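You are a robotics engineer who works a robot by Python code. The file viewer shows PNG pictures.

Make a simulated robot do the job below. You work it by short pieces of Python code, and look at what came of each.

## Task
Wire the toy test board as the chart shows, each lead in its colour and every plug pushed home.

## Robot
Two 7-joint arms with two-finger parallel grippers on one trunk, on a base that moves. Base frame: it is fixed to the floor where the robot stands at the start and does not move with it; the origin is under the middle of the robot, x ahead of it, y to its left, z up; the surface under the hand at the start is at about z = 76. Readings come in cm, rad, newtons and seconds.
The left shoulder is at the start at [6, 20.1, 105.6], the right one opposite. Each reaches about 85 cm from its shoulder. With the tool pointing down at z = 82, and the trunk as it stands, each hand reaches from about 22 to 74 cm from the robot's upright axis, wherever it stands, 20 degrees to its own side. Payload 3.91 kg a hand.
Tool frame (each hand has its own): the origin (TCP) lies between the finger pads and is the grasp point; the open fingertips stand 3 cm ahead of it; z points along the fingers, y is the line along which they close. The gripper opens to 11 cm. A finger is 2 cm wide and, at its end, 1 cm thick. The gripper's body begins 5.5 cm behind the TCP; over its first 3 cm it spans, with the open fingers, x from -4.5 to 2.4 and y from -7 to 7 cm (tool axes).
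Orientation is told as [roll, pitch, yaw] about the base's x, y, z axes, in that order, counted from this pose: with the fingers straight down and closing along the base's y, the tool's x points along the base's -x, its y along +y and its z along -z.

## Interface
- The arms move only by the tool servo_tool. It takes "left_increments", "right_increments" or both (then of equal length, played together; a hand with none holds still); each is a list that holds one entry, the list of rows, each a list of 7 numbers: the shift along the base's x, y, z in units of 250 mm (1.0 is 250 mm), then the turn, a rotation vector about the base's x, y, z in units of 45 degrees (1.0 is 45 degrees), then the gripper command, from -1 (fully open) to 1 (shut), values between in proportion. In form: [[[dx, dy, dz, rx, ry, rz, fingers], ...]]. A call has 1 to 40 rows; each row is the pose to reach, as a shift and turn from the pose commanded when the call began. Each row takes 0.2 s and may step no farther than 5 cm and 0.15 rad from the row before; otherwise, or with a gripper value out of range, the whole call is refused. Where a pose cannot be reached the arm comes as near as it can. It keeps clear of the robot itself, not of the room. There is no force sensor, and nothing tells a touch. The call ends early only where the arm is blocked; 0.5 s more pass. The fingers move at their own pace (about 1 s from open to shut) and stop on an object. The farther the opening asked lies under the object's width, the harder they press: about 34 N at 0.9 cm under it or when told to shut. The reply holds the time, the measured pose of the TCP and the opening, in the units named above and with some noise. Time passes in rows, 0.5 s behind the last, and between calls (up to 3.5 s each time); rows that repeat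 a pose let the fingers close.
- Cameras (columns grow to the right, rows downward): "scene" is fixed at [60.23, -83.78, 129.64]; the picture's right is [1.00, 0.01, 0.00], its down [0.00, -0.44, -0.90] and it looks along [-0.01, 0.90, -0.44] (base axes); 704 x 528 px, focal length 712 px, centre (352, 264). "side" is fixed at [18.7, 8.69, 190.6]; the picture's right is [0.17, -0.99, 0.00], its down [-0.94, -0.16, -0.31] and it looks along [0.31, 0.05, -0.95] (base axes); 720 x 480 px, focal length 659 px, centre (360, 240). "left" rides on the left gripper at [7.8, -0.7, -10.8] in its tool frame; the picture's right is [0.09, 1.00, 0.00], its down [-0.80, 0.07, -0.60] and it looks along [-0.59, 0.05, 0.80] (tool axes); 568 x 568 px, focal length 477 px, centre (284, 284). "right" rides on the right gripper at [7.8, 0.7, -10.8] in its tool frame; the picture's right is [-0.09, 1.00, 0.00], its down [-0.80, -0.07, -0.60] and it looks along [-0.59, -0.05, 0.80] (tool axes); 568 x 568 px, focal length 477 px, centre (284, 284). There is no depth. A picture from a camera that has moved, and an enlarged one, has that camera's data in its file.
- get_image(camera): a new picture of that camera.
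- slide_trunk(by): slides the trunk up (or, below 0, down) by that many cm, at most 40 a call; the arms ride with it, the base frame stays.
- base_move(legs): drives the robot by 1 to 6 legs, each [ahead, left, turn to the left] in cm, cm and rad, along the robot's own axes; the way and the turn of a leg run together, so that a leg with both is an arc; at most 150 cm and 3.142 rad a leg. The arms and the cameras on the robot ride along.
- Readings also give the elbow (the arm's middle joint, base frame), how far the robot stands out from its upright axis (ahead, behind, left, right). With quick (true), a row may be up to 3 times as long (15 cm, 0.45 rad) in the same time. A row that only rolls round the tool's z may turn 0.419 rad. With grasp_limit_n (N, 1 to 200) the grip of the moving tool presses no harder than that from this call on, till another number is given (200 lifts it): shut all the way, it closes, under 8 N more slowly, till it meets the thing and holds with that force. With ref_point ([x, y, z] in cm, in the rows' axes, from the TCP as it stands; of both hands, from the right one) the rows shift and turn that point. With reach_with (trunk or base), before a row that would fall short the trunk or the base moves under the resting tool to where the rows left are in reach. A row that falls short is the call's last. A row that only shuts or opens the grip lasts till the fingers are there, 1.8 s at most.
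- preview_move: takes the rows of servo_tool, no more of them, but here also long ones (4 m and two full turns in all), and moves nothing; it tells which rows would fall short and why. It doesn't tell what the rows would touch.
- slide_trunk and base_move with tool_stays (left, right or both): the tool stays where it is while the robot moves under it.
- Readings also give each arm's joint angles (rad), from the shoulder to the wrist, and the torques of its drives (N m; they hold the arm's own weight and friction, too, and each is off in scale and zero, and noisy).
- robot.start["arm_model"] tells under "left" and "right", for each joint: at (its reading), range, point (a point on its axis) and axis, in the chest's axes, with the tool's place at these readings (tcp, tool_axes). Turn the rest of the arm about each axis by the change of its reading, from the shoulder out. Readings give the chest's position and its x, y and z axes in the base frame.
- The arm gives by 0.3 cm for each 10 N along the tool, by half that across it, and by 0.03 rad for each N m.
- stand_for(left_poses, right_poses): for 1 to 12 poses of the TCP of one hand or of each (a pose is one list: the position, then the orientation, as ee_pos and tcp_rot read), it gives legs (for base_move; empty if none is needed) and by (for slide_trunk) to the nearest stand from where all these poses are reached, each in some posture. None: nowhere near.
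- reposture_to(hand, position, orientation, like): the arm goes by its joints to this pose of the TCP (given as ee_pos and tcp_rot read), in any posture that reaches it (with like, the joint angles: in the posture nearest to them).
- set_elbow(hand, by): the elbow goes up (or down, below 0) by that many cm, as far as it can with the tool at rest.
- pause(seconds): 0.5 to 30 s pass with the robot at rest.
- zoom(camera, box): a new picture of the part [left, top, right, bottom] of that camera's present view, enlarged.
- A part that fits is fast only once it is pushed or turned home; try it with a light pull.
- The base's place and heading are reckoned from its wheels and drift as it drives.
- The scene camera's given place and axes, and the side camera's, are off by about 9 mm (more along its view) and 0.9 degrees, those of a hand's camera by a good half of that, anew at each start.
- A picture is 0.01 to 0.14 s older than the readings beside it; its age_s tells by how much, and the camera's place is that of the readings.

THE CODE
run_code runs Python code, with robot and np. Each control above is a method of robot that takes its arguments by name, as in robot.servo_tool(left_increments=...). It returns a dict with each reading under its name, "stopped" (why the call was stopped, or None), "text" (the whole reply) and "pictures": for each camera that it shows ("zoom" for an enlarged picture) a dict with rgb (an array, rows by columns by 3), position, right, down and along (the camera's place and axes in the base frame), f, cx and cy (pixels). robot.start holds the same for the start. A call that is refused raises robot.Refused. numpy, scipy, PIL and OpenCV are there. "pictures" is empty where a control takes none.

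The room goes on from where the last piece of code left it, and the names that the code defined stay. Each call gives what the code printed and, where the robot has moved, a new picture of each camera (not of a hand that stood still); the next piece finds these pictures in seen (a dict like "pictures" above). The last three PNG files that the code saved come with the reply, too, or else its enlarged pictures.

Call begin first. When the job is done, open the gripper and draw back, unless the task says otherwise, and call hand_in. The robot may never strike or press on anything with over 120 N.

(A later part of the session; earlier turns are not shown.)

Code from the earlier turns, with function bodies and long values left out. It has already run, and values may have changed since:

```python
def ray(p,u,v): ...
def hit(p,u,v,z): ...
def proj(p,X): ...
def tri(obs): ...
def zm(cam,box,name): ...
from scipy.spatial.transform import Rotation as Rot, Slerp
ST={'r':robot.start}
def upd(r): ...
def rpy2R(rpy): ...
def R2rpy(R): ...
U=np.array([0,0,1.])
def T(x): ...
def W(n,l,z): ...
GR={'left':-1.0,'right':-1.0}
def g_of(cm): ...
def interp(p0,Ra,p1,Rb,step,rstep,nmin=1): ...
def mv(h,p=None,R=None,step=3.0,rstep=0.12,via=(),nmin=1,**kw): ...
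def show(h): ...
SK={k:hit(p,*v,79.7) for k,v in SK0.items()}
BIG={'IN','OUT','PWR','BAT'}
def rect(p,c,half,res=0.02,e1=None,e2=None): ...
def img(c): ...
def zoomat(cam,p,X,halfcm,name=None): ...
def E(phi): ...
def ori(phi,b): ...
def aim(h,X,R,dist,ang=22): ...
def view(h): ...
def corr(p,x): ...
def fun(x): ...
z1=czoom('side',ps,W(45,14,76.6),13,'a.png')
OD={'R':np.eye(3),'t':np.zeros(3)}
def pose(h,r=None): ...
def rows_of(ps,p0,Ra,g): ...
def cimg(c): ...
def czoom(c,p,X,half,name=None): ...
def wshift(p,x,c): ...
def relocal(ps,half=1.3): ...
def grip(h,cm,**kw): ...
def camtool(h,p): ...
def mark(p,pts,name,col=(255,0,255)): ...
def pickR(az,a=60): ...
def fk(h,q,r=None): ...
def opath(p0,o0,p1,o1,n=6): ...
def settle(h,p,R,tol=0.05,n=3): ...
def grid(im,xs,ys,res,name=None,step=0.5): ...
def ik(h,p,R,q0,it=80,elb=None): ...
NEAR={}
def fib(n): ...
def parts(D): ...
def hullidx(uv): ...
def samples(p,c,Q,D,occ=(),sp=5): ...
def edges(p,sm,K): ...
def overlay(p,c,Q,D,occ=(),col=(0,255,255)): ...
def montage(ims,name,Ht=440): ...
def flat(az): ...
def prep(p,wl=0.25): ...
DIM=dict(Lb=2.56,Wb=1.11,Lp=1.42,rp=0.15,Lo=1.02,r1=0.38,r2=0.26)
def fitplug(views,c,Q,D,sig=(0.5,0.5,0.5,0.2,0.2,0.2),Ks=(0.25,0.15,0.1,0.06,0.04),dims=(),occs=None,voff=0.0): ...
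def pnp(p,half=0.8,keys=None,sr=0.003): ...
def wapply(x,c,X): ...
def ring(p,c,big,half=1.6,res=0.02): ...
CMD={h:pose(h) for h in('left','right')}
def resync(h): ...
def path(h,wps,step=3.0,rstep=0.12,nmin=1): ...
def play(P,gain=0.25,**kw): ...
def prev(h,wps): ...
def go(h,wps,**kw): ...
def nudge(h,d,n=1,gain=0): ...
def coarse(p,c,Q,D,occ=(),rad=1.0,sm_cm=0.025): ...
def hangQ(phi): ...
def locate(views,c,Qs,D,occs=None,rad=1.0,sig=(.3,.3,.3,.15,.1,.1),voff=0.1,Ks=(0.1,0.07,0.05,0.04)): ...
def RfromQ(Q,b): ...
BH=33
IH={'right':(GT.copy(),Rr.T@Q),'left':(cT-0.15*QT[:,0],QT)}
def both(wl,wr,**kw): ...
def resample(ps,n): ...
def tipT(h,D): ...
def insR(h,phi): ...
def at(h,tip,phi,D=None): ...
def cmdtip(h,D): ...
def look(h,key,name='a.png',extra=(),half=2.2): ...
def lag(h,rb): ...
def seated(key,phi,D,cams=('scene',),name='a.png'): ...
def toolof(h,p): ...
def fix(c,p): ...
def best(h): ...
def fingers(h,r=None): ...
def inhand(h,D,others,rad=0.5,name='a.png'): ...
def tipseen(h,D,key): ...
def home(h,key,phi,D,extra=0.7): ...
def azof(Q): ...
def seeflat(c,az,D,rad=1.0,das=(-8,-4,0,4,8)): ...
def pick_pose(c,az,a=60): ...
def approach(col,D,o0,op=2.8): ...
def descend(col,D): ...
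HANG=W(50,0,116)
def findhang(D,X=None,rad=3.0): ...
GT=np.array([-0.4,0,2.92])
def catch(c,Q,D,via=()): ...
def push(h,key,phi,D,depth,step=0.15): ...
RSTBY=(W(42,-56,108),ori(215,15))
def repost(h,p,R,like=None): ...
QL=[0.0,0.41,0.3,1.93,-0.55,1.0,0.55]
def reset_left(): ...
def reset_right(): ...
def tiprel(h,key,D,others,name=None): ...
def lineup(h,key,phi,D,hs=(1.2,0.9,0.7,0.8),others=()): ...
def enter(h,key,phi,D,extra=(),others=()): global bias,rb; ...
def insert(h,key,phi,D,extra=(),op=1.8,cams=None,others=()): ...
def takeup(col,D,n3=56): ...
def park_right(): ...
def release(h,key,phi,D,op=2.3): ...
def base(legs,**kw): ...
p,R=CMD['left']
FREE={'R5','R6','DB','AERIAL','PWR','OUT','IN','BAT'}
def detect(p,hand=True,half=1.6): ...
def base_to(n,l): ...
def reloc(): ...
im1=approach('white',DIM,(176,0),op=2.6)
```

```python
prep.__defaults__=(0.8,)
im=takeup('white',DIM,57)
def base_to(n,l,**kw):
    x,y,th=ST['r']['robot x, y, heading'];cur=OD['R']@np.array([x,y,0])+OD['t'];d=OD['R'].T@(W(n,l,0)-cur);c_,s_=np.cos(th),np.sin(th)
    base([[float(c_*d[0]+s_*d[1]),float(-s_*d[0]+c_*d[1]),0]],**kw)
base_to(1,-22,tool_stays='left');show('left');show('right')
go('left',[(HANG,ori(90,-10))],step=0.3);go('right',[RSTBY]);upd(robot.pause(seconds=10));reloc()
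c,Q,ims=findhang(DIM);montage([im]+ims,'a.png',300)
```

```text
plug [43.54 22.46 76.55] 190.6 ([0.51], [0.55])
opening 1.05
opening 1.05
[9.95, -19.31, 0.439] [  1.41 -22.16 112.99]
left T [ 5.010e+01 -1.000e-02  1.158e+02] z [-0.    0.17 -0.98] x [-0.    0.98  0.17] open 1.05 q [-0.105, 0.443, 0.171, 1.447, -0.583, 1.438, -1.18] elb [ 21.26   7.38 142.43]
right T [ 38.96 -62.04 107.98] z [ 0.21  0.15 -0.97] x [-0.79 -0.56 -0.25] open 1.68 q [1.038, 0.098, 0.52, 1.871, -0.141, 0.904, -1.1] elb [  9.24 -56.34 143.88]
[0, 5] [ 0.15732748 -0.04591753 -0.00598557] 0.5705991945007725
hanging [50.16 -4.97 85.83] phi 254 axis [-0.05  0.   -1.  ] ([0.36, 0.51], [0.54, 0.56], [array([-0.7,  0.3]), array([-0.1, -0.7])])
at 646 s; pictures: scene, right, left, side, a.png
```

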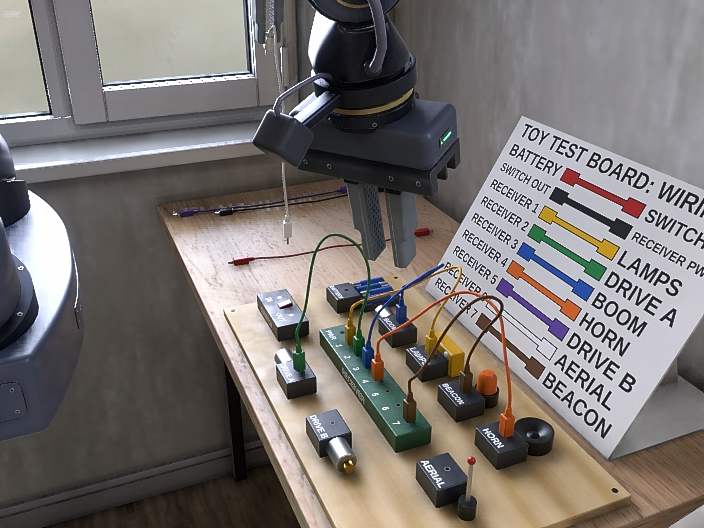

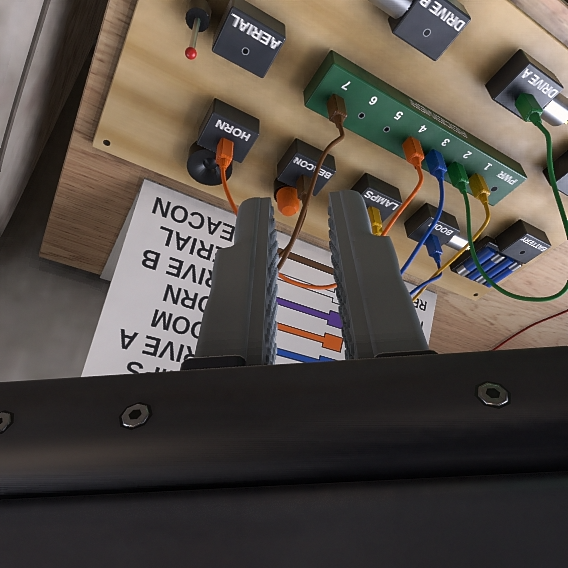

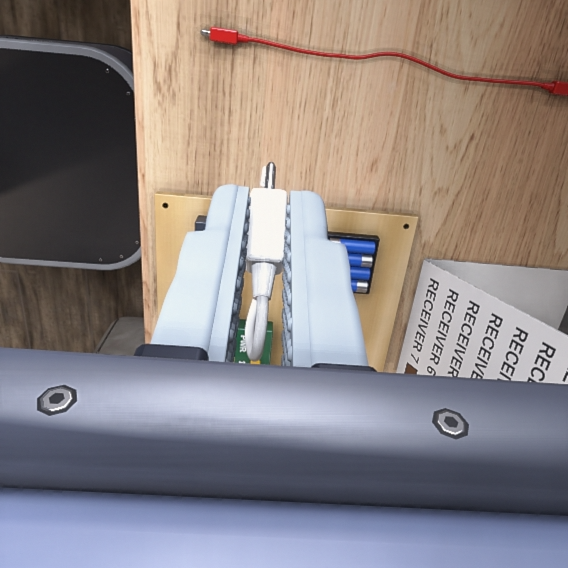

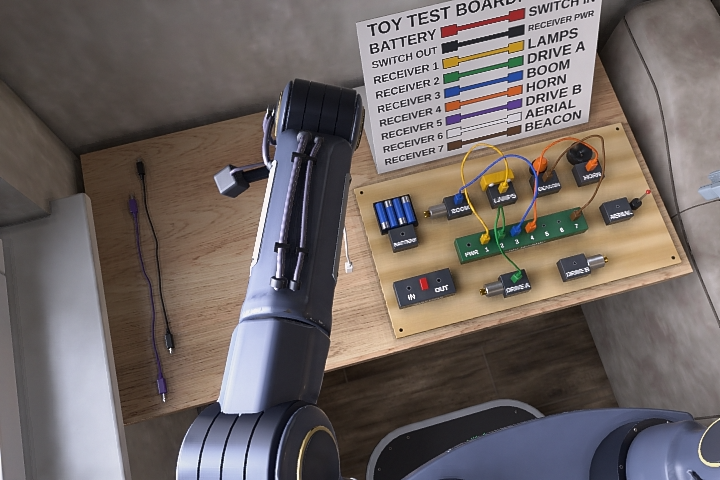

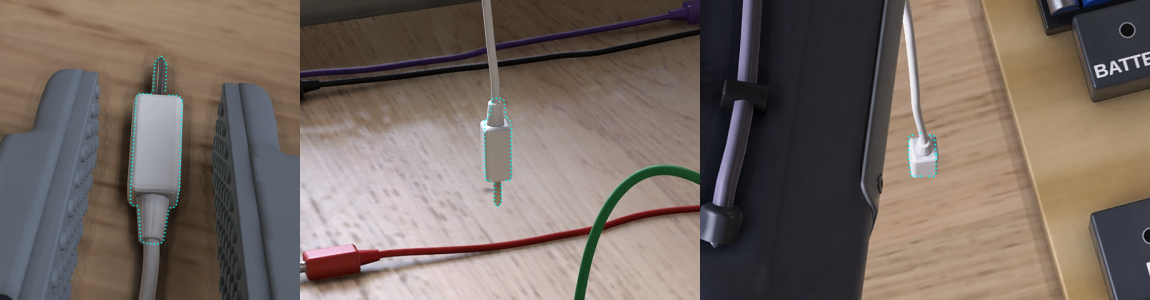

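```python
pc=cimg('scene');ps=cimg('side');X,res=tri([(pc,335,234.5),(ps,501,210)]);print('green top',T(X),res)
def catch(c,Q,D,via=()):
    GR['right']=g_of(3.0);Rr=RfromQ(Q,BH);tg=c-Rr@GT;w=Q[:,2]
    up=tg+6*w;up[2]=104
    go('right',list(via)+[(up,Rr),(tg+3.5*w+2*U,Rr),(tg+2.5*w,Rr)],step=2.5);show('right')
    p=cimg('right');qa=czoom('right',p,c,3.6);ps=cimg('side');qs=czoom('side',ps,c,4.5)
    c2,Q2,ims,info=locate([qa,qs],c,[Q@Rot.from_rotvec([a,0,0]).as_matrix() for a in(-.2,0,.2)],D,[fingers('right'),fingers('right')],rad=0.8,sig=(.2,.2,.2,.1,.02,.05))
    a_,d_=ray(qa,*(proj(qa,c2)-info[2][0]));ch=a_+d_*((c2-a_)@d_);print('hanging',T(ch),'shift',T(ch-c),'w',T(Q2[:,2]),info)
    if np.linalg.norm(ch-c)>0.6: montage(ims,'a.png');raise RuntimeError('plug not where expected')
    Rr=RfromQ(Q2,BH);tg=ch-Rr@GT;mv('right',tg,Rr,step=0.5,rstep=0.05)
    grip('right',0);r=upd(robot.pause(seconds=0.5));print('opening',r['right_opening']);IH['right']=(GT.copy(),Rr.T@Q2)
    if not 0.95<r['right_opening']<1.25: montage(ims,'a.png');raise RuntimeError('grip')
    return ims
ims=catch(c,Q,DIM,via=[(W(44,-32,108),ori(250,25))]);montage(ims,'b.png',300)
both([(W(50,-1,116),ori(90,0)),at('left',W(49,-5,108),95),at('left',W(47,-22,104),125),at('left',W(46,-41,102),165),at('left',W(46.5,-44,95),180),at('left',W(48,-43.8,88),180),at('left',SK['R6']+W(-0.3,0,4),180)],
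     [at('right',W(50,-8,92),260),at('right',W(50,-19,102),255),at('right',W(49,-39,103),250),at('right',W(49,-59,101),245),at('right',W(49,-62,96),245),at('right',W(49,-61,92),245),at('right',W(49,-60,90),245)],step=2,rstep=0.1)
show('left');show('right')
resL=inhand('left',DIM,['scene'])
```

```text
green top [ 49.17 -29.23  95.37] [array([ 6.4, -2.7]), array([0.3, 5.4])]
right T [49.03 -9.29 88.06] z [ 0.11  0.53 -0.84] x [-0.25 -0.8  -0.54] open 3.0 q [-0.157, 1.187, 0.374, 1.59, -0.682, 0.279, -0.379] elb [ 38.26 -41.71 126.5 ]
hanging [50.03 -4.94 85.88] shift [-0.12  0.03  0.05] w [-0.22 -0.97  0.  ] ([0.36, 0.45], [0.6, 0.65], [array([-1.1,  0.5]), array([0.1, 0.8])])
opening 1.1
left T [ 47.68 -43.7   88.5 ] z [ 0.5   0.01 -0.87] x [-0.87  0.   -0.5 ] open 1.05 q [-1.222, 1.456, -0.539, 1.292, -0.175, 0.49, 1.194] elb [ 18.81 -30.22 127.75]
right T [ 48.27 -61.82  95.09] z [ 0.23  0.49 -0.84] x [-0.35 -0.76 -0.55] open 1.1 q [1.222, 0.803, 0.878, 1.548, -0.393, 0.923, -1.511] elb [ 16.05 -71.6  127.6 ]
left pnp 2 [-0.33 -0.08 -0.07] c [-0.554  0.093  2.912] axis [ 0.504 -0.007  0.864] b 30.3 tip [0.81 0.08 5.24] ([0.51, 0.53], [0.75, 0.7], [array([0.6, 1.8]), array([-0.4,  1.5])])
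at 665 s; pictures: scene, right, left, side, b.png, a.png
```

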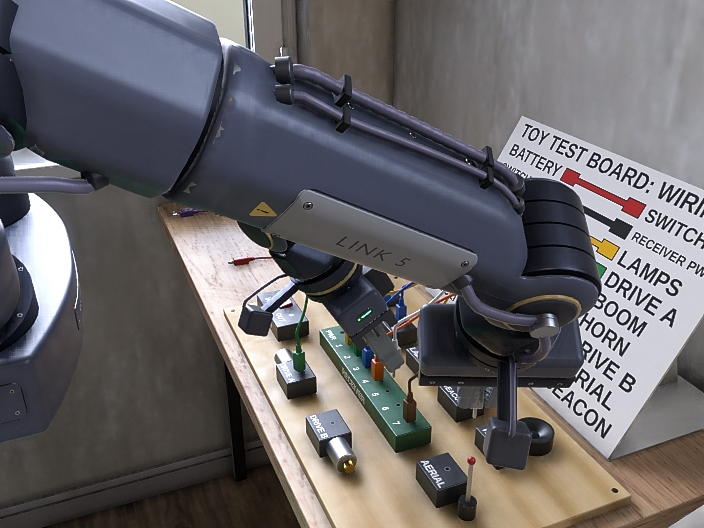

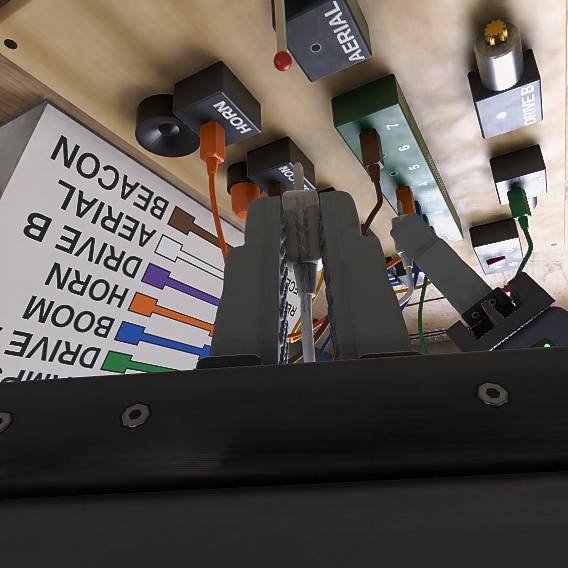

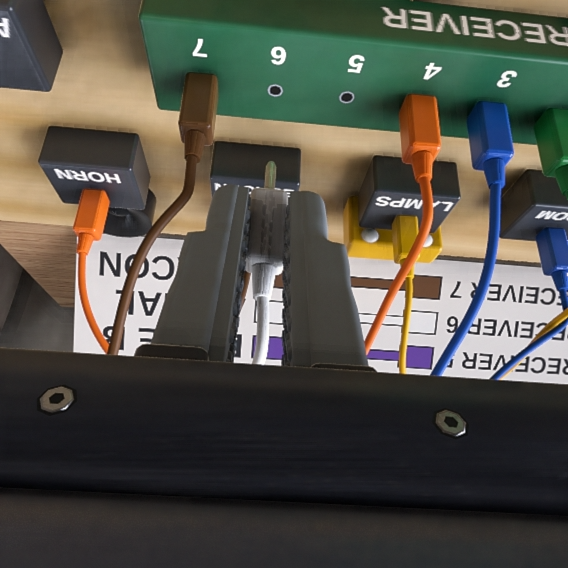

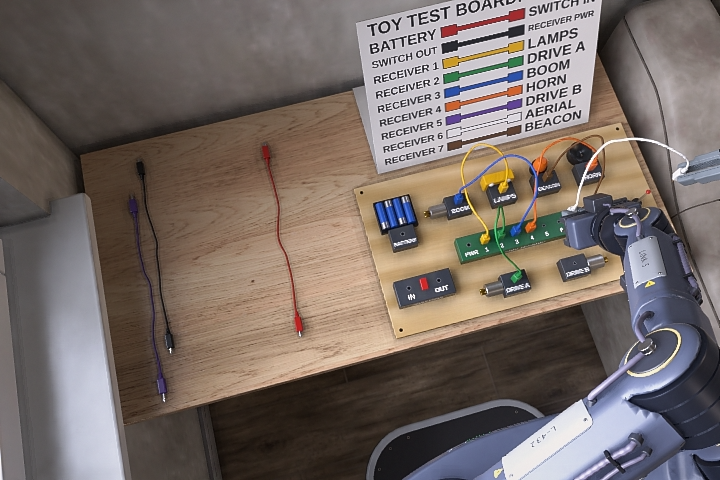

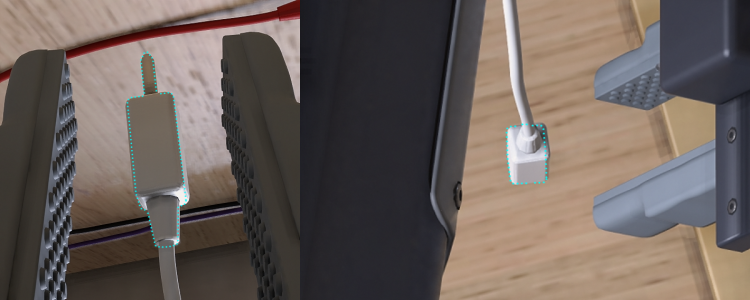

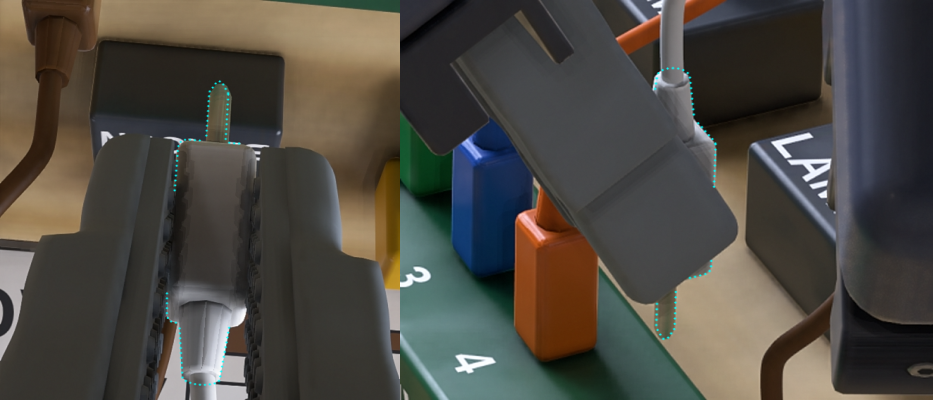

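```python
IH['left']=resL
p,R=at('left',SK['R6']-1.4*U,180);print(prev('left',[(p,R),(p+1.5*U+1.3*E(180),R),(p+7*U+6*E(180),R),(W(40,-43,102),ori(178,15)),(W(42,-14,105),ori(176,5))])['text'])
insert('left','R6',180,DIM,op=1.7,others=('scene',));show('left')
```

```text
every row is in reach
[own [-0.28 -0.06  1.14] res 0.4] 1.2 [-0.27 -0.06  1.14] 2 True | [own [0.08 0.03 0.88] res 0.4] 0.9 [0.07 0.03 0.88] 2 True | [own [-0.04  0.05  0.67] res 0.0] 0.7 [-0.04  0.05  0.67] 2 True | [own [0.03 0.02 0.81] res 0.0] 0.8 [0.02 0.02 0.81] 2 True | bias [-0.24 -0.02 -0.08] sd [0.03 0.02 0.02]
depth 0.30 lag [ 0.   -0.14  0.07] seen [ 0.12 -0.   -0.38] 1
depth 0.55 lag [-0.02 -0.07  0.18] seen [ 0.17  0.01 -0.54] 1
depth 0.92 lag [-0.01 -0.17  0.15] seen [ 0.18  0.02 -0.89] 1
depth 1.52 lag [-0.12  0.03  0.44] seen [ 0.01 -0.02 -1.16] 1
depth 1.82 lag [ 0.09 -0.22  0.4 ] seen [ 0.14  0.01 -1.51] 1
depth 2.12 lag [ 0.07 -0.21  0.69] seen [ 0.14  0.01 -1.51] 1
reached 1.43
R6 height above seat -0.01 [0.66]
R6 height above seat -0.00 [0.52]
left T [ 42.19 -43.65  90.15] z [ 0.5   0.01 -0.86] x [-0.86 -0.   -0.5 ] open 1.67 q [-1.37, 1.393, -0.559, 1.447, -0.148, 0.466, 1.264] elb [ 14.06 -30.59 129.85]
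at 678 s; pictures: scene, left, side, a.png, b.png, c.png
```

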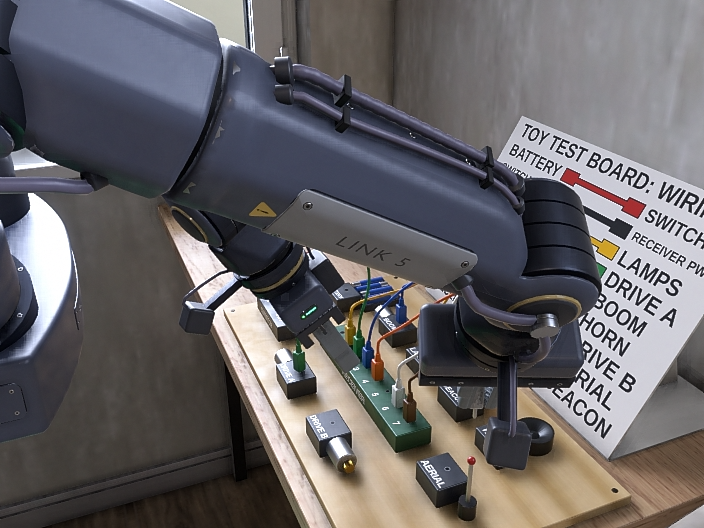

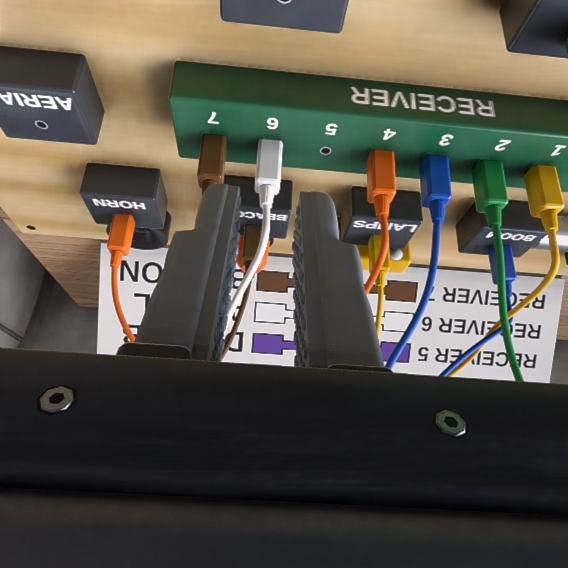

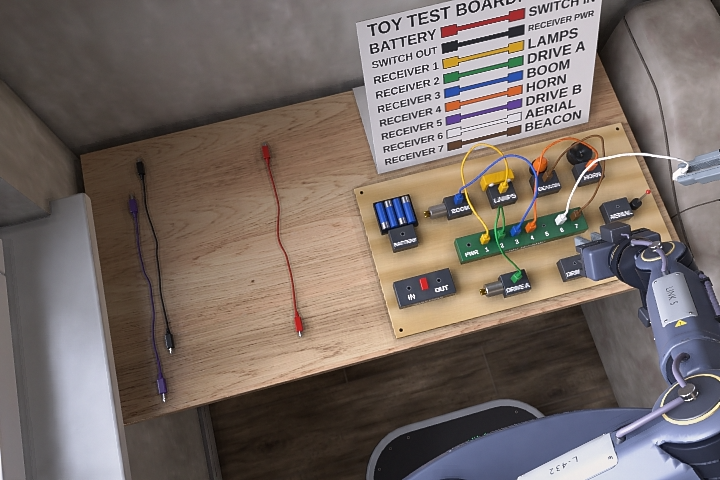

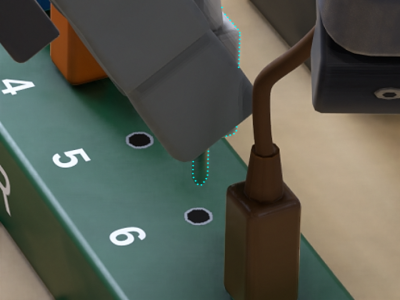

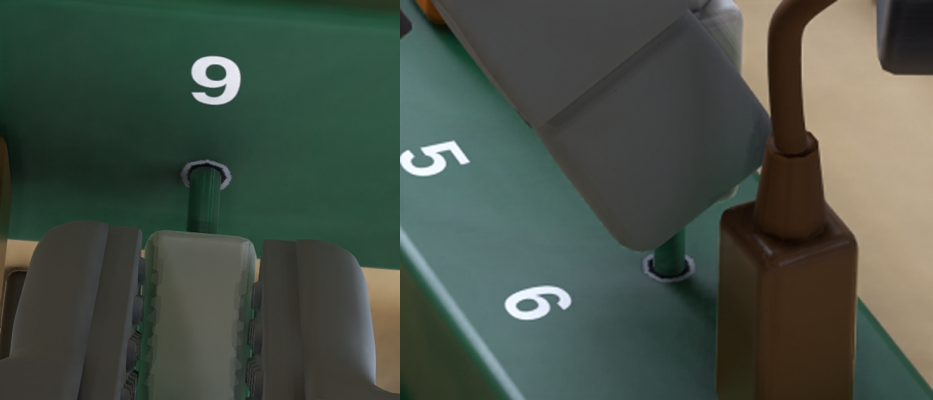

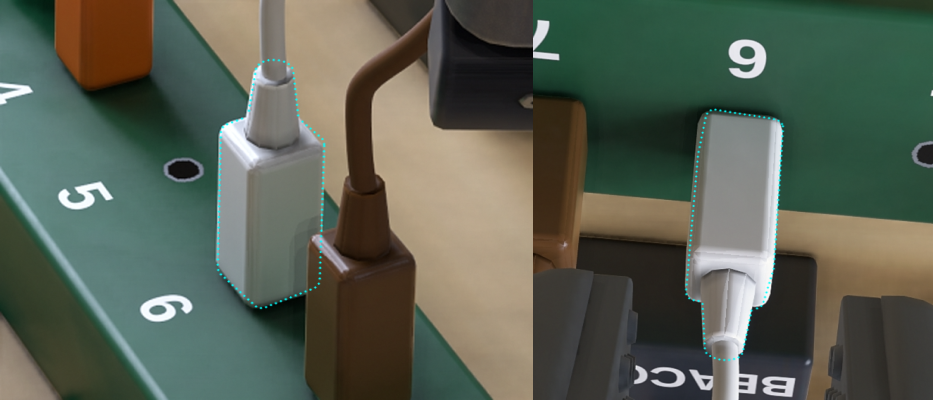

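```python
p,R=CMD['left'];go('left',[(W(41,-44,96),ori(180,25)),(W(40,-43,104),ori(178,15)),(W(42,-14,106),ori(176,5)),(W(45,0,105),ori(176,0))],step=2.5);show('left')
go('right',[at('right',W(49,-56,89),215),at('right',SK['AERIAL']+6*U,195),at('right',SK['AERIAL']+3*U,195)],step=1.5,rstep=0.1);show('right')
resR=inhand('right',DIM,['scene'])
```

```text
left T [4.4930e+01 1.0000e-02 1.0494e+02] z [-0.  0. -1.] x [-1.    0.07  0.  ] open 1.67 q [-0.468, 0.428, -0.503, 1.834, -0.188, 0.935, 0.038] elb [ 19.69   2.69 144.37]
right T [ 48.07 -55.48  87.61] z [ 0.53  0.14 -0.84] x [-0.81 -0.22 -0.55] open 1.09 q [0.724, 0.702, 0.218, 2.011, -0.255, -0.122, -0.695] elb [ 23.93 -64.62 132.2 ]
right pnp 1 [0. 0. 0.] c [-0.36   0.019  3.04 ] axis [0.523 0.007 0.852] b 31.5 tip [1.05 0.04 5.34] ([0.43, 0.5], [0.77, 0.88], [array([-1.4, -2. ]), array([-0.1, -2.2])])
at 686 s; pictures: scene, right, left, side, a.png
```

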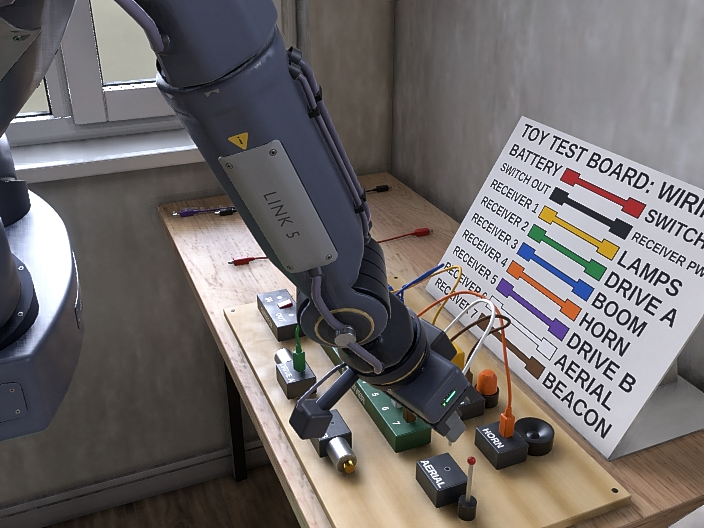

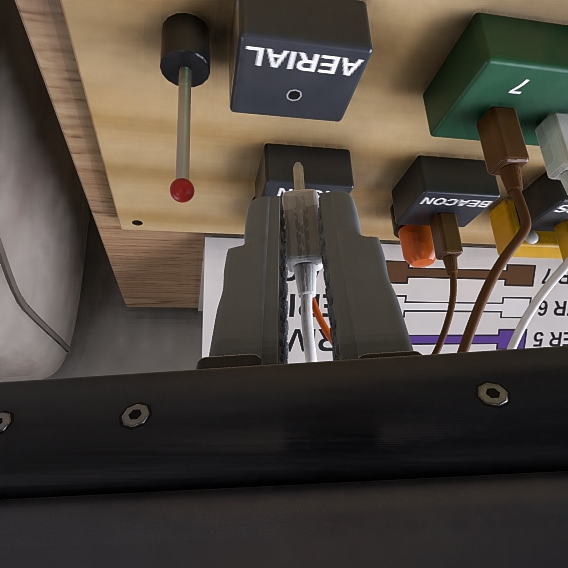

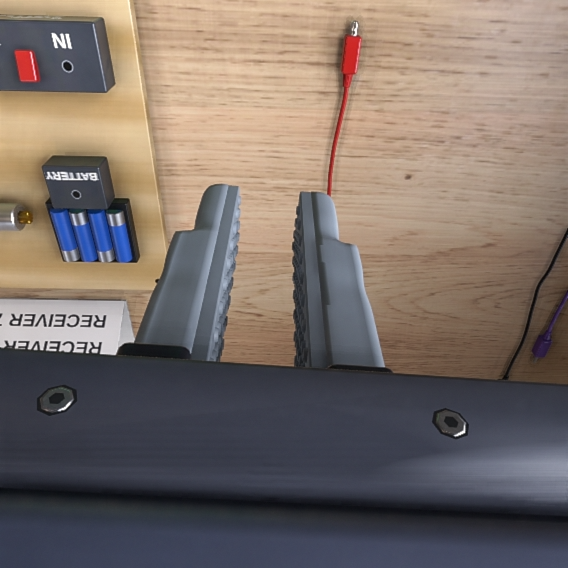

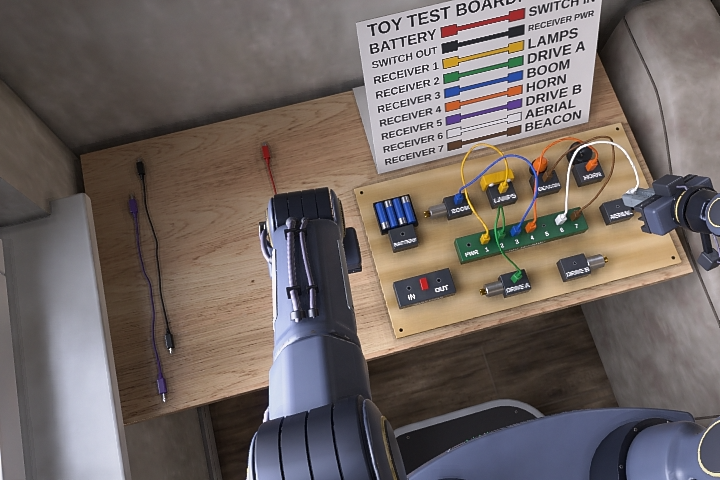

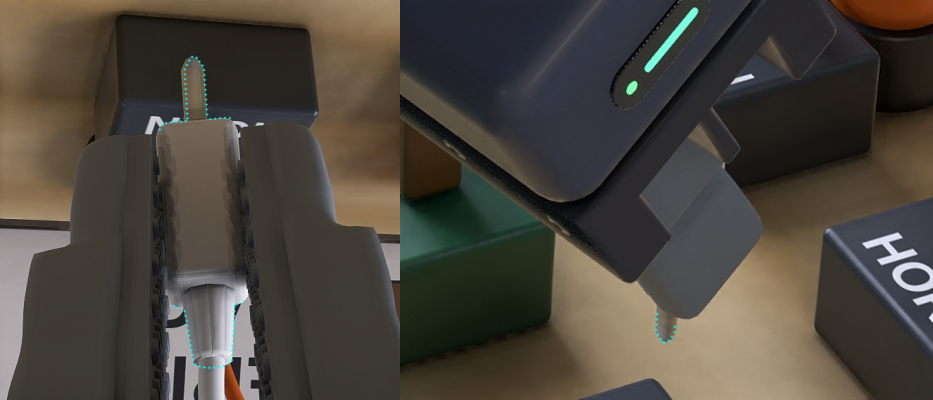

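```python
tp=resR[0]+resR[1][:,0]*2.7;Qm=resR[1]@Rot.from_rotvec([0,0,0]).as_matrix();IH['right']=resR
insert('right','AERIAL',195,DIM,op=1.8,others=('scene',));show('right')
```

```text
[own [ 0.06 -0.04  1.26] res 0.4] 1.2 [-0.04 -0.06  1.34] 1 True | [own [ 0.09 -0.07  0.8 ] res 0.3] 0.9 [ 0.12 -0.06  0.78] 1 True | [own [ 0.03 -0.02  0.69] res 0.5] 0.7 [ 0.02 -0.01  0.69] 1 True | [own [-0.03 -0.03  0.71] res 1.8] 0.8 [-0.05 -0.04  0.7 ] 1 True | bias [ 0.02 -0.1   0.05] sd [0.05 0.02 0.06]
depth 0.30 lag [-0.1   0.1  -0.07] seen [-0.01  0.08 -0.34] 0
depth 0.55 lag [-0.1   0.07 -0.09] seen [ 0.01  0.07 -0.58] 0
depth 0.92 lag [-0.06  0.07  0.08] seen [ 0.02  0.07 -0.92] 0
depth 1.52 lag [-0.02  0.04  0.06] seen [ 0.04  0.06 -1.52] 0
depth 1.82 lag [-0.09  0.01  0.29] seen [ 0.05 -0.05 -1.42] 0
depth 2.12 lag [-0.1   0.01  0.58] seen [ 0.05 -0.05 -1.42] 0
reached 1.54
AERIAL height above seat 0.01 [0.7]
AERIAL height above seat 0.14 [0.59]
right T [ 42.37 -56.95  90.18] z [ 0.51  0.13 -0.85] x [-0.82 -0.22 -0.52] open 1.75 q [0.892, 0.555, 0.293, 2.166, -0.344, -0.105, -0.686] elb [ 18.94 -65.29 135.25]
at 699 s; pictures: scene, right, side, a.png, b.png, c.png
```

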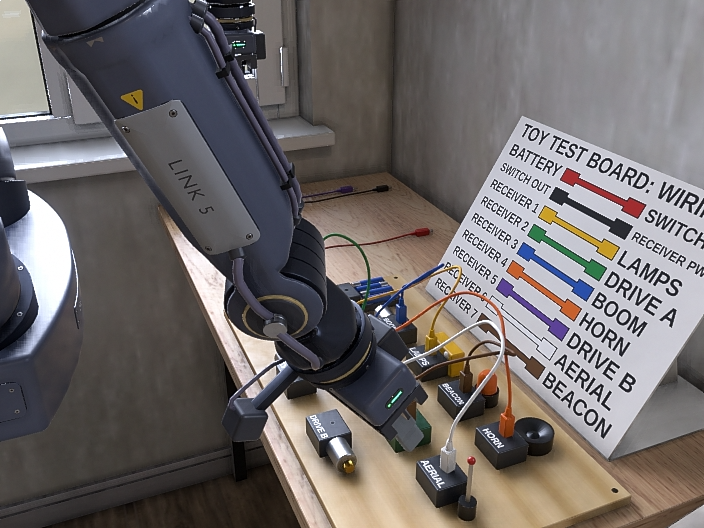

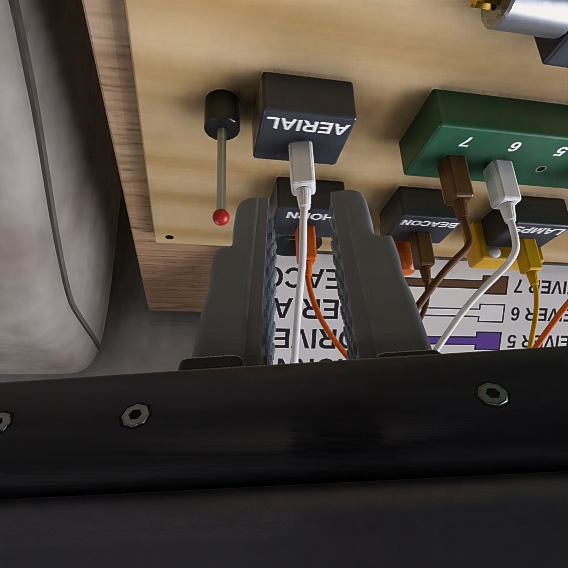

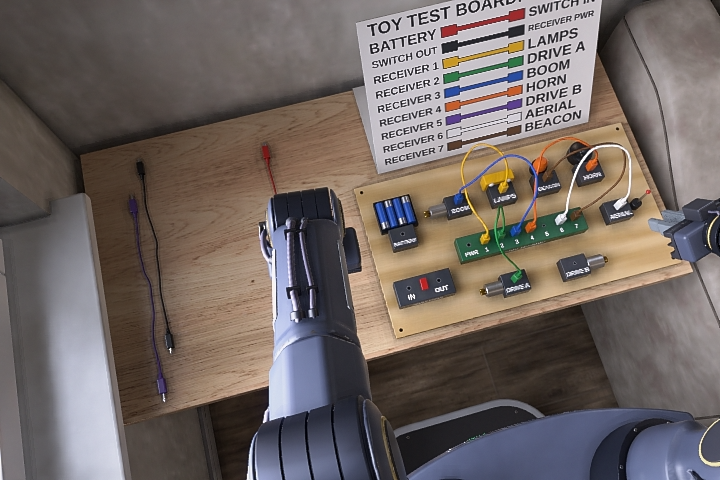

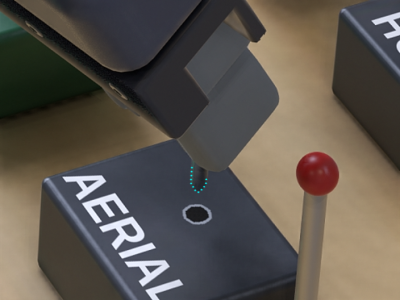

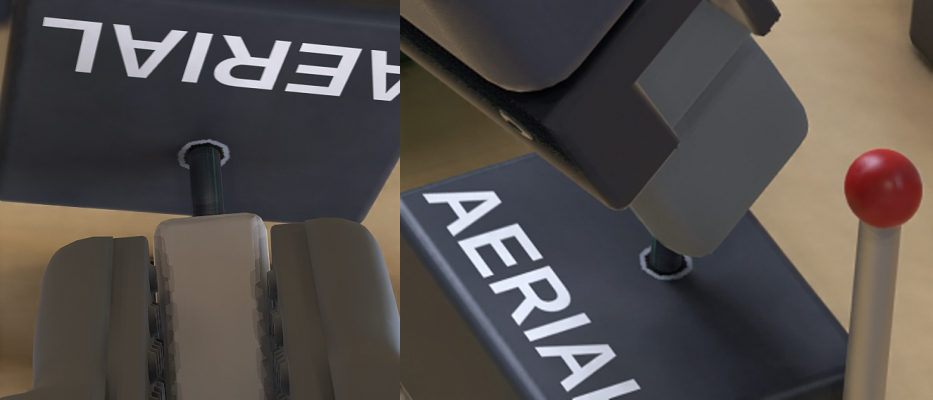

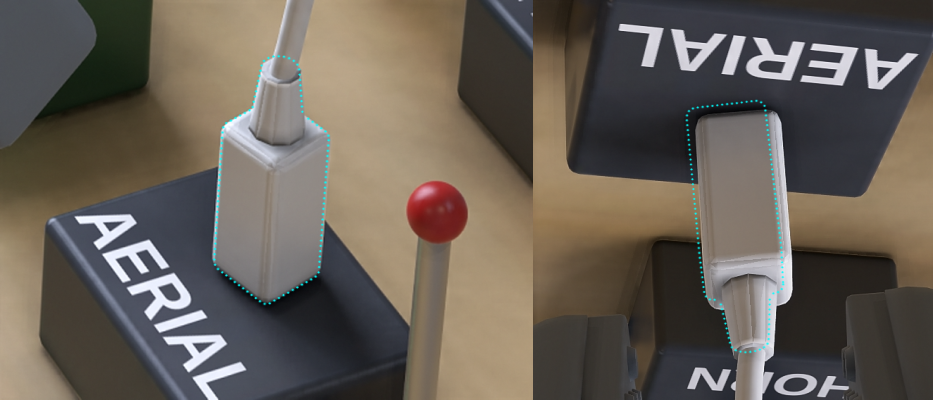

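```python
FREE-={'R6','AERIAL'}
p,R=CMD['right'];go('right',[(p+W(-1,-1,9),None),RSTBY],step=2.5);show('right')
go('left',[(W(40,-8,106),ori(176,0))]);go('right',[(W(36,-62,108),ori(215,15))])
base_to(7,-9);show('left');show('right');reloc()
pc=cimg('scene');ps=cimg('side')
va=czoom('side',ps,W(52,29,78),14,'a.png');vb=czoom('scene',pc,W(58,31,83),14,'b.png')
print([T(hit(ps,*uv,89.7)) for uv in [(88,194),(94,240),(112,380)]])
```

```text
right T [ 42.12 -56.2  107.96] z [ 0.21  0.15 -0.97] x [-0.79 -0.55 -0.25] open 1.75 q [1.077, 0.171, 0.81, 1.902, -0.325, 0.881, -0.757] elb [  9.83 -58.41 142.52]
[10.22, -5.53, 0.433] [  7.41  -9.5  113.05]
left T [ 45.94   4.59 106.06] z [ 0.  0. -1.] x [-1.    0.07 -0.  ] open 1.67 q [-0.728, 0.377, -0.497, 1.981, -0.209, 0.925, 0.309] elb [ 22.24  13.52 145.39]
right T [ 42.26 -49.74 108.15] z [ 0.21  0.15 -0.97] x [-0.79 -0.55 -0.26] open 1.75 q [1.309, 0.021, 0.716, 1.939, -0.066, 0.901, -1.208] elb [ 13.63 -41.62 144.43]
[1, 4] [-0.15954092 -0.02117696  0.00383975] 0.7395224320468685
[array([72.71, 33.67, 89.7 ]), array([64.43, 33.84, 89.7 ]), array([41.44, 34.37, 89.7 ])]
at 706 s; pictures: scene, right, left, side, a.png, b.png
```

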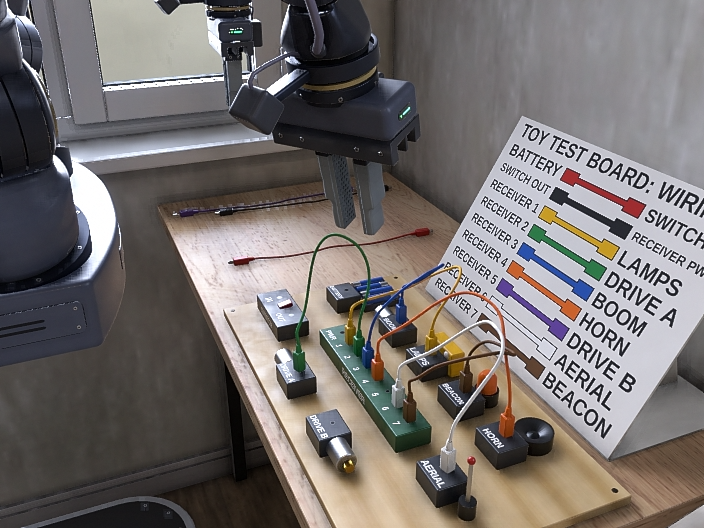

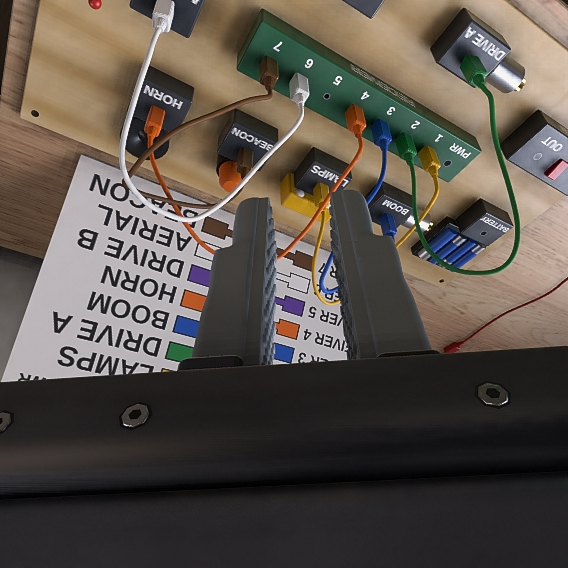

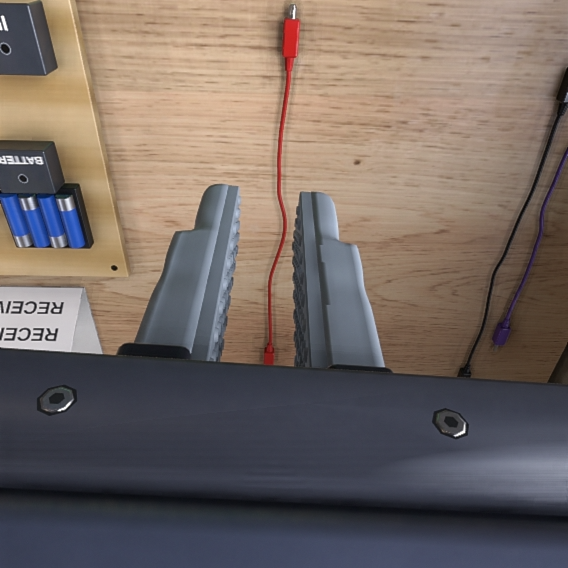

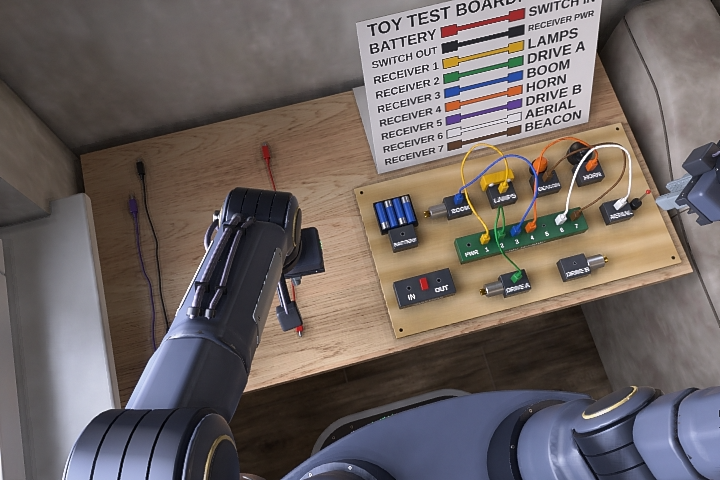

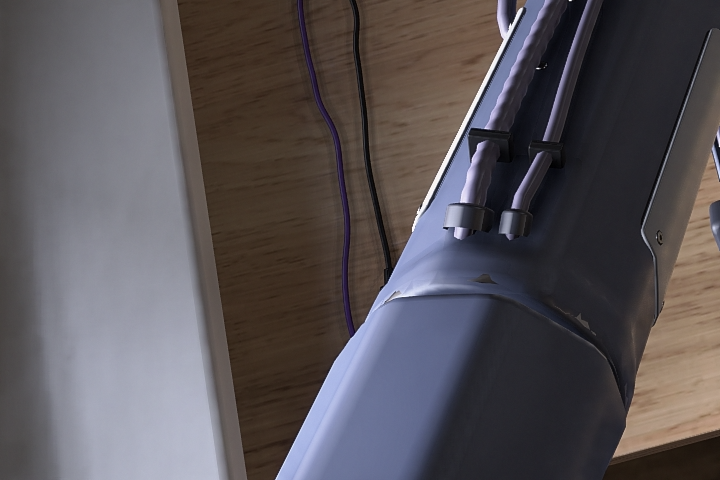

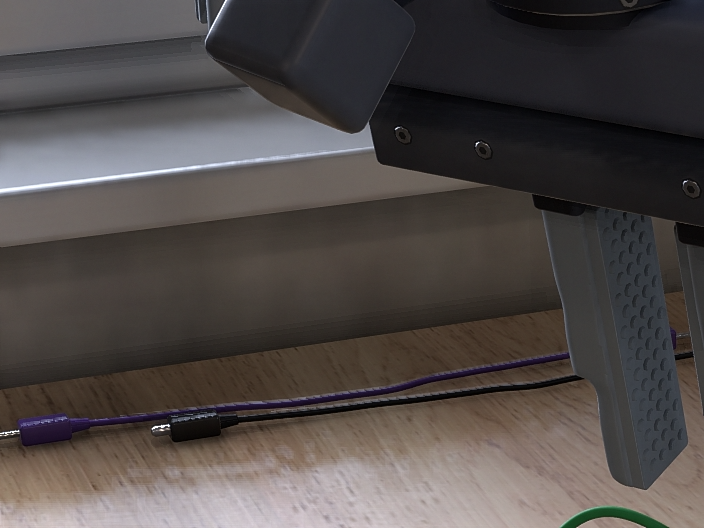

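```python
def plane(p,a,b):
    o,d1=ray(p,*a);_,d2=ray(p,*b);n=np.cross(d1,d2);return o,n
for nm,sa,sb,pts in [('top',(0,190),(370,147),[(176,100),(215,400)]),('bottom',(0,247),(480,186),[(190,100),(236,400)])]:
    o,n=plane(vb,sa,sb)
    for uv in pts:
        a,d=ray(va,*uv);print(nm,T(a+d*((o-a)@n)/(d@n)))
print('purple',[T(hit(z1,*uv,76.3)).tolist() for uv in [(63,350),(55,315),(44,265),(41,215),(44,160)]])
print('black',[T(hit(z1,*uv,76.3)).tolist() for uv in [(87,210),(81,175),(72,130),(65,80)]])
RK=ori(270,38)
def rk(n,l,z): return (W(n,l,z)-RK@np.array([1,0,3.]),RK)
wps=opath(CMD['left'][0],(176,0),W(50,18,96),(270,38),5)+[rk(52.5,26,82),rk(52.5,29.2,78),rk(52.5,29.2,76.1),rk(51,15,76.1)]
print(prev('left',wps)['text']);print(ik('left',*rk(52.5,29.2,76.1),[0,0.9,0,1.8,0,0.5,2]))
```

```text
top [59.63 34.84 88.11]
top [42.95 35.19 88.09]
bottom [60.57 35.1  85.09]
bottom [43.29 35.12 85.12]
purple [[43.58, 30.74, 76.3], [45.54, 30.84, 76.3], [48.36, 30.96, 76.3], [51.11, 30.65, 76.3], [54.09, 29.98, 76.3]]
black [[50.72, 28.18, 76.3], [52.72, 28.15, 76.3], [55.35, 28.2, 76.3], [58.27, 28.08, 76.3]]
every row is in reach
(array([-0.33,  1.39, -0.83,  1.67, -0.62,  0.34,  2.26]), 0.0, array([ 44.48,   2.66, 122.5 ]))
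at 706 s; pictures: scene, side
```

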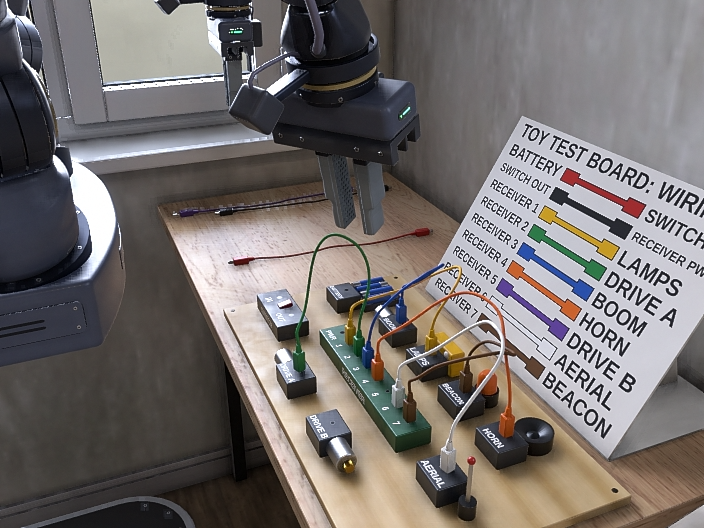

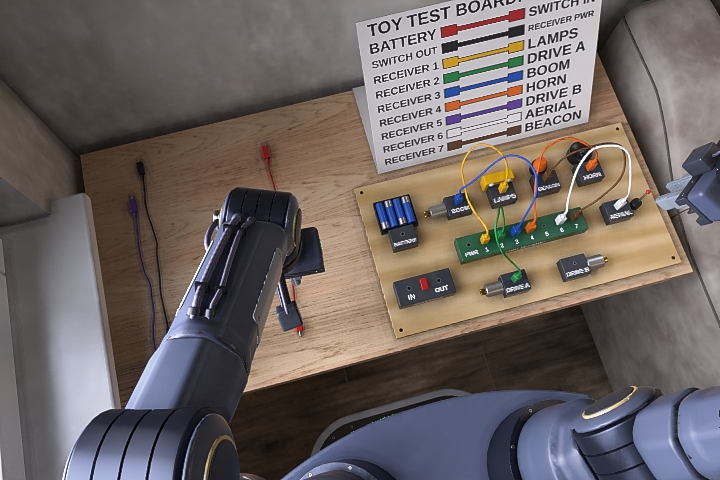

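```python
GR['left']=g_of(0.4)
go('left',opath(CMD['left'][0],(176,0),W(50,18,96),(270,38),5)+[rk(52,26,82),rk(52,29.2,78)],step=2);show('left')
mv('left',*rk(52,29.2,76.08),step=0.5)
p=cimg('left');a=czoom('left',p,W(52,29,76.3),5)
go('left',[rk(52,27,76.08),rk(52.5,16,76.08)],step=0.6);show('left')
p=cimg('left');b=czoom('left',p,W(52,17,76.3),7)
go('left',[rk(52.5,17.2,76.2),rk(52.5,17.5,80)],step=1);montage([a['rgb'],b['rgb']],'a.png',400)
```

```text
left T [51.99 28.27 81.05] z [-0.    0.62 -0.79] x [-0.   -0.79 -0.62] open 0.35 q [-0.454, 1.45, -0.995, 1.731, -0.047, 0.284, 1.759] elb [ 43.51  -1.6  121.95]
left T [52.59 14.98 79.04] z [-0.    0.62 -0.79] x [ 0.   -0.79 -0.62] open 0.35 q [-0.716, 1.581, -0.901, 1.656, 0.044, 0.496, 1.955] elb [ 38.82 -10.17 120.25]
at 719 s; pictures: scene, left, side, a.png
```

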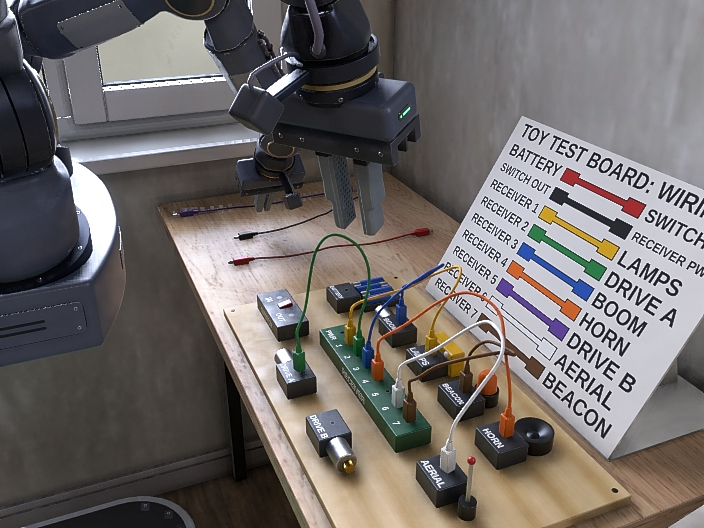

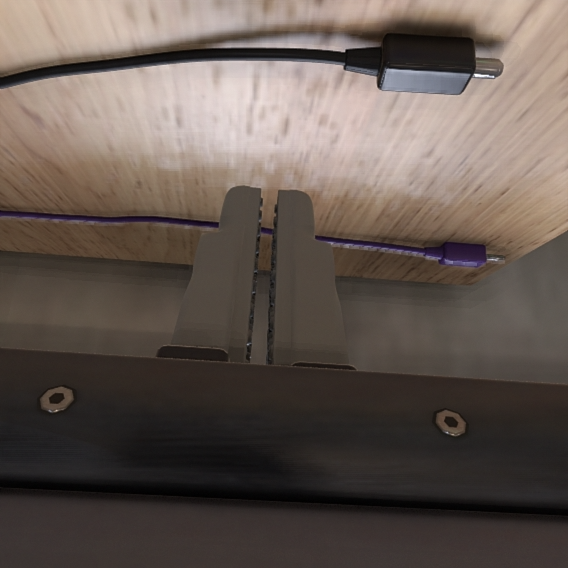

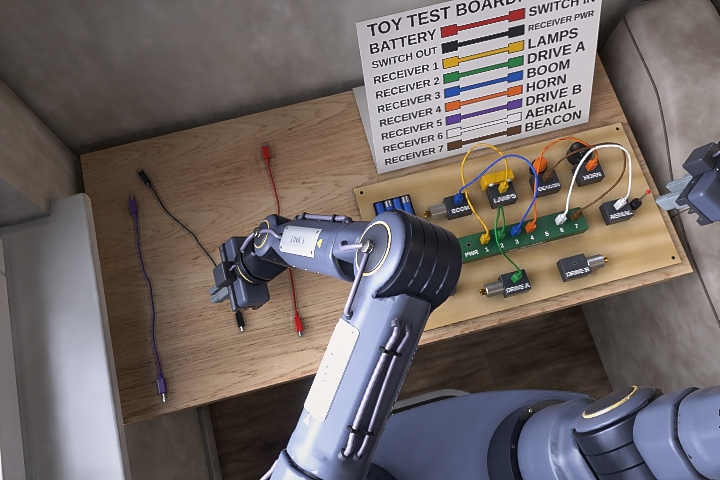

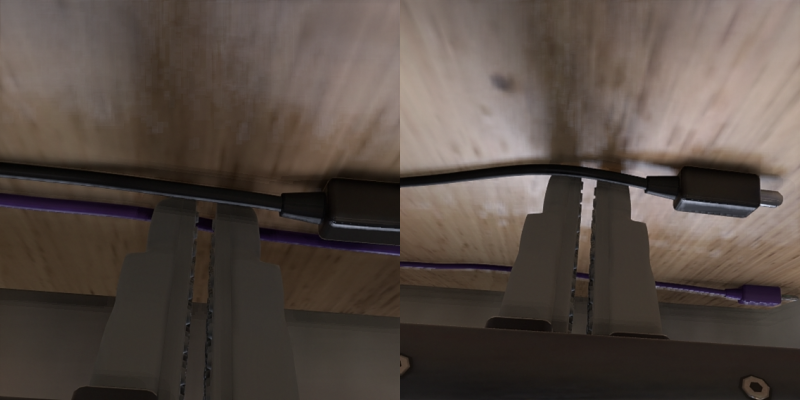

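```python
go('left',[rk(45.3,28,80),rk(45.3,31.8,77.8),rk(45.3,31.8,76.08)],step=1.2)
go('left',[rk(45.3,30,76.08),rk(45.8,21.5,76.08)],step=0.6)
go('left',[rk(45.8,22.7,76.2),rk(45.8,23,80)],step=1)
p0=CMD['left'][0];go('left',[(W(46,16,92),RK)]+opath(W(46,16,92),(270,38),W(42,10,102),(180,0),5),step=2.5);show('left')
q,e,el=ik('left',W(42,14,102),ori(180,0),QL);repost('left',W(42,14,102),ori(180,0),q);show('left')
```

```text
left T [ 41.93   9.83 101.94] z [-0. -0. -1.] x [-1.  0.  0.] open 0.35 q [-0.552, 0.305, -0.473, 2.175, -0.307, 0.752, 0.318] elb [ 21.71  16.81 145.44]
left T [ 41.97  14.15 101.97] z [-0.   -0.01 -1.  ] x [-1.  0.  0.] open 0.35 q [0.147, 0.232, 0.171, 2.164, -0.532, 0.833, 0.393] elb [ 20.61  22.93 143.63]
at 735 s; pictures: scene, left, side
```

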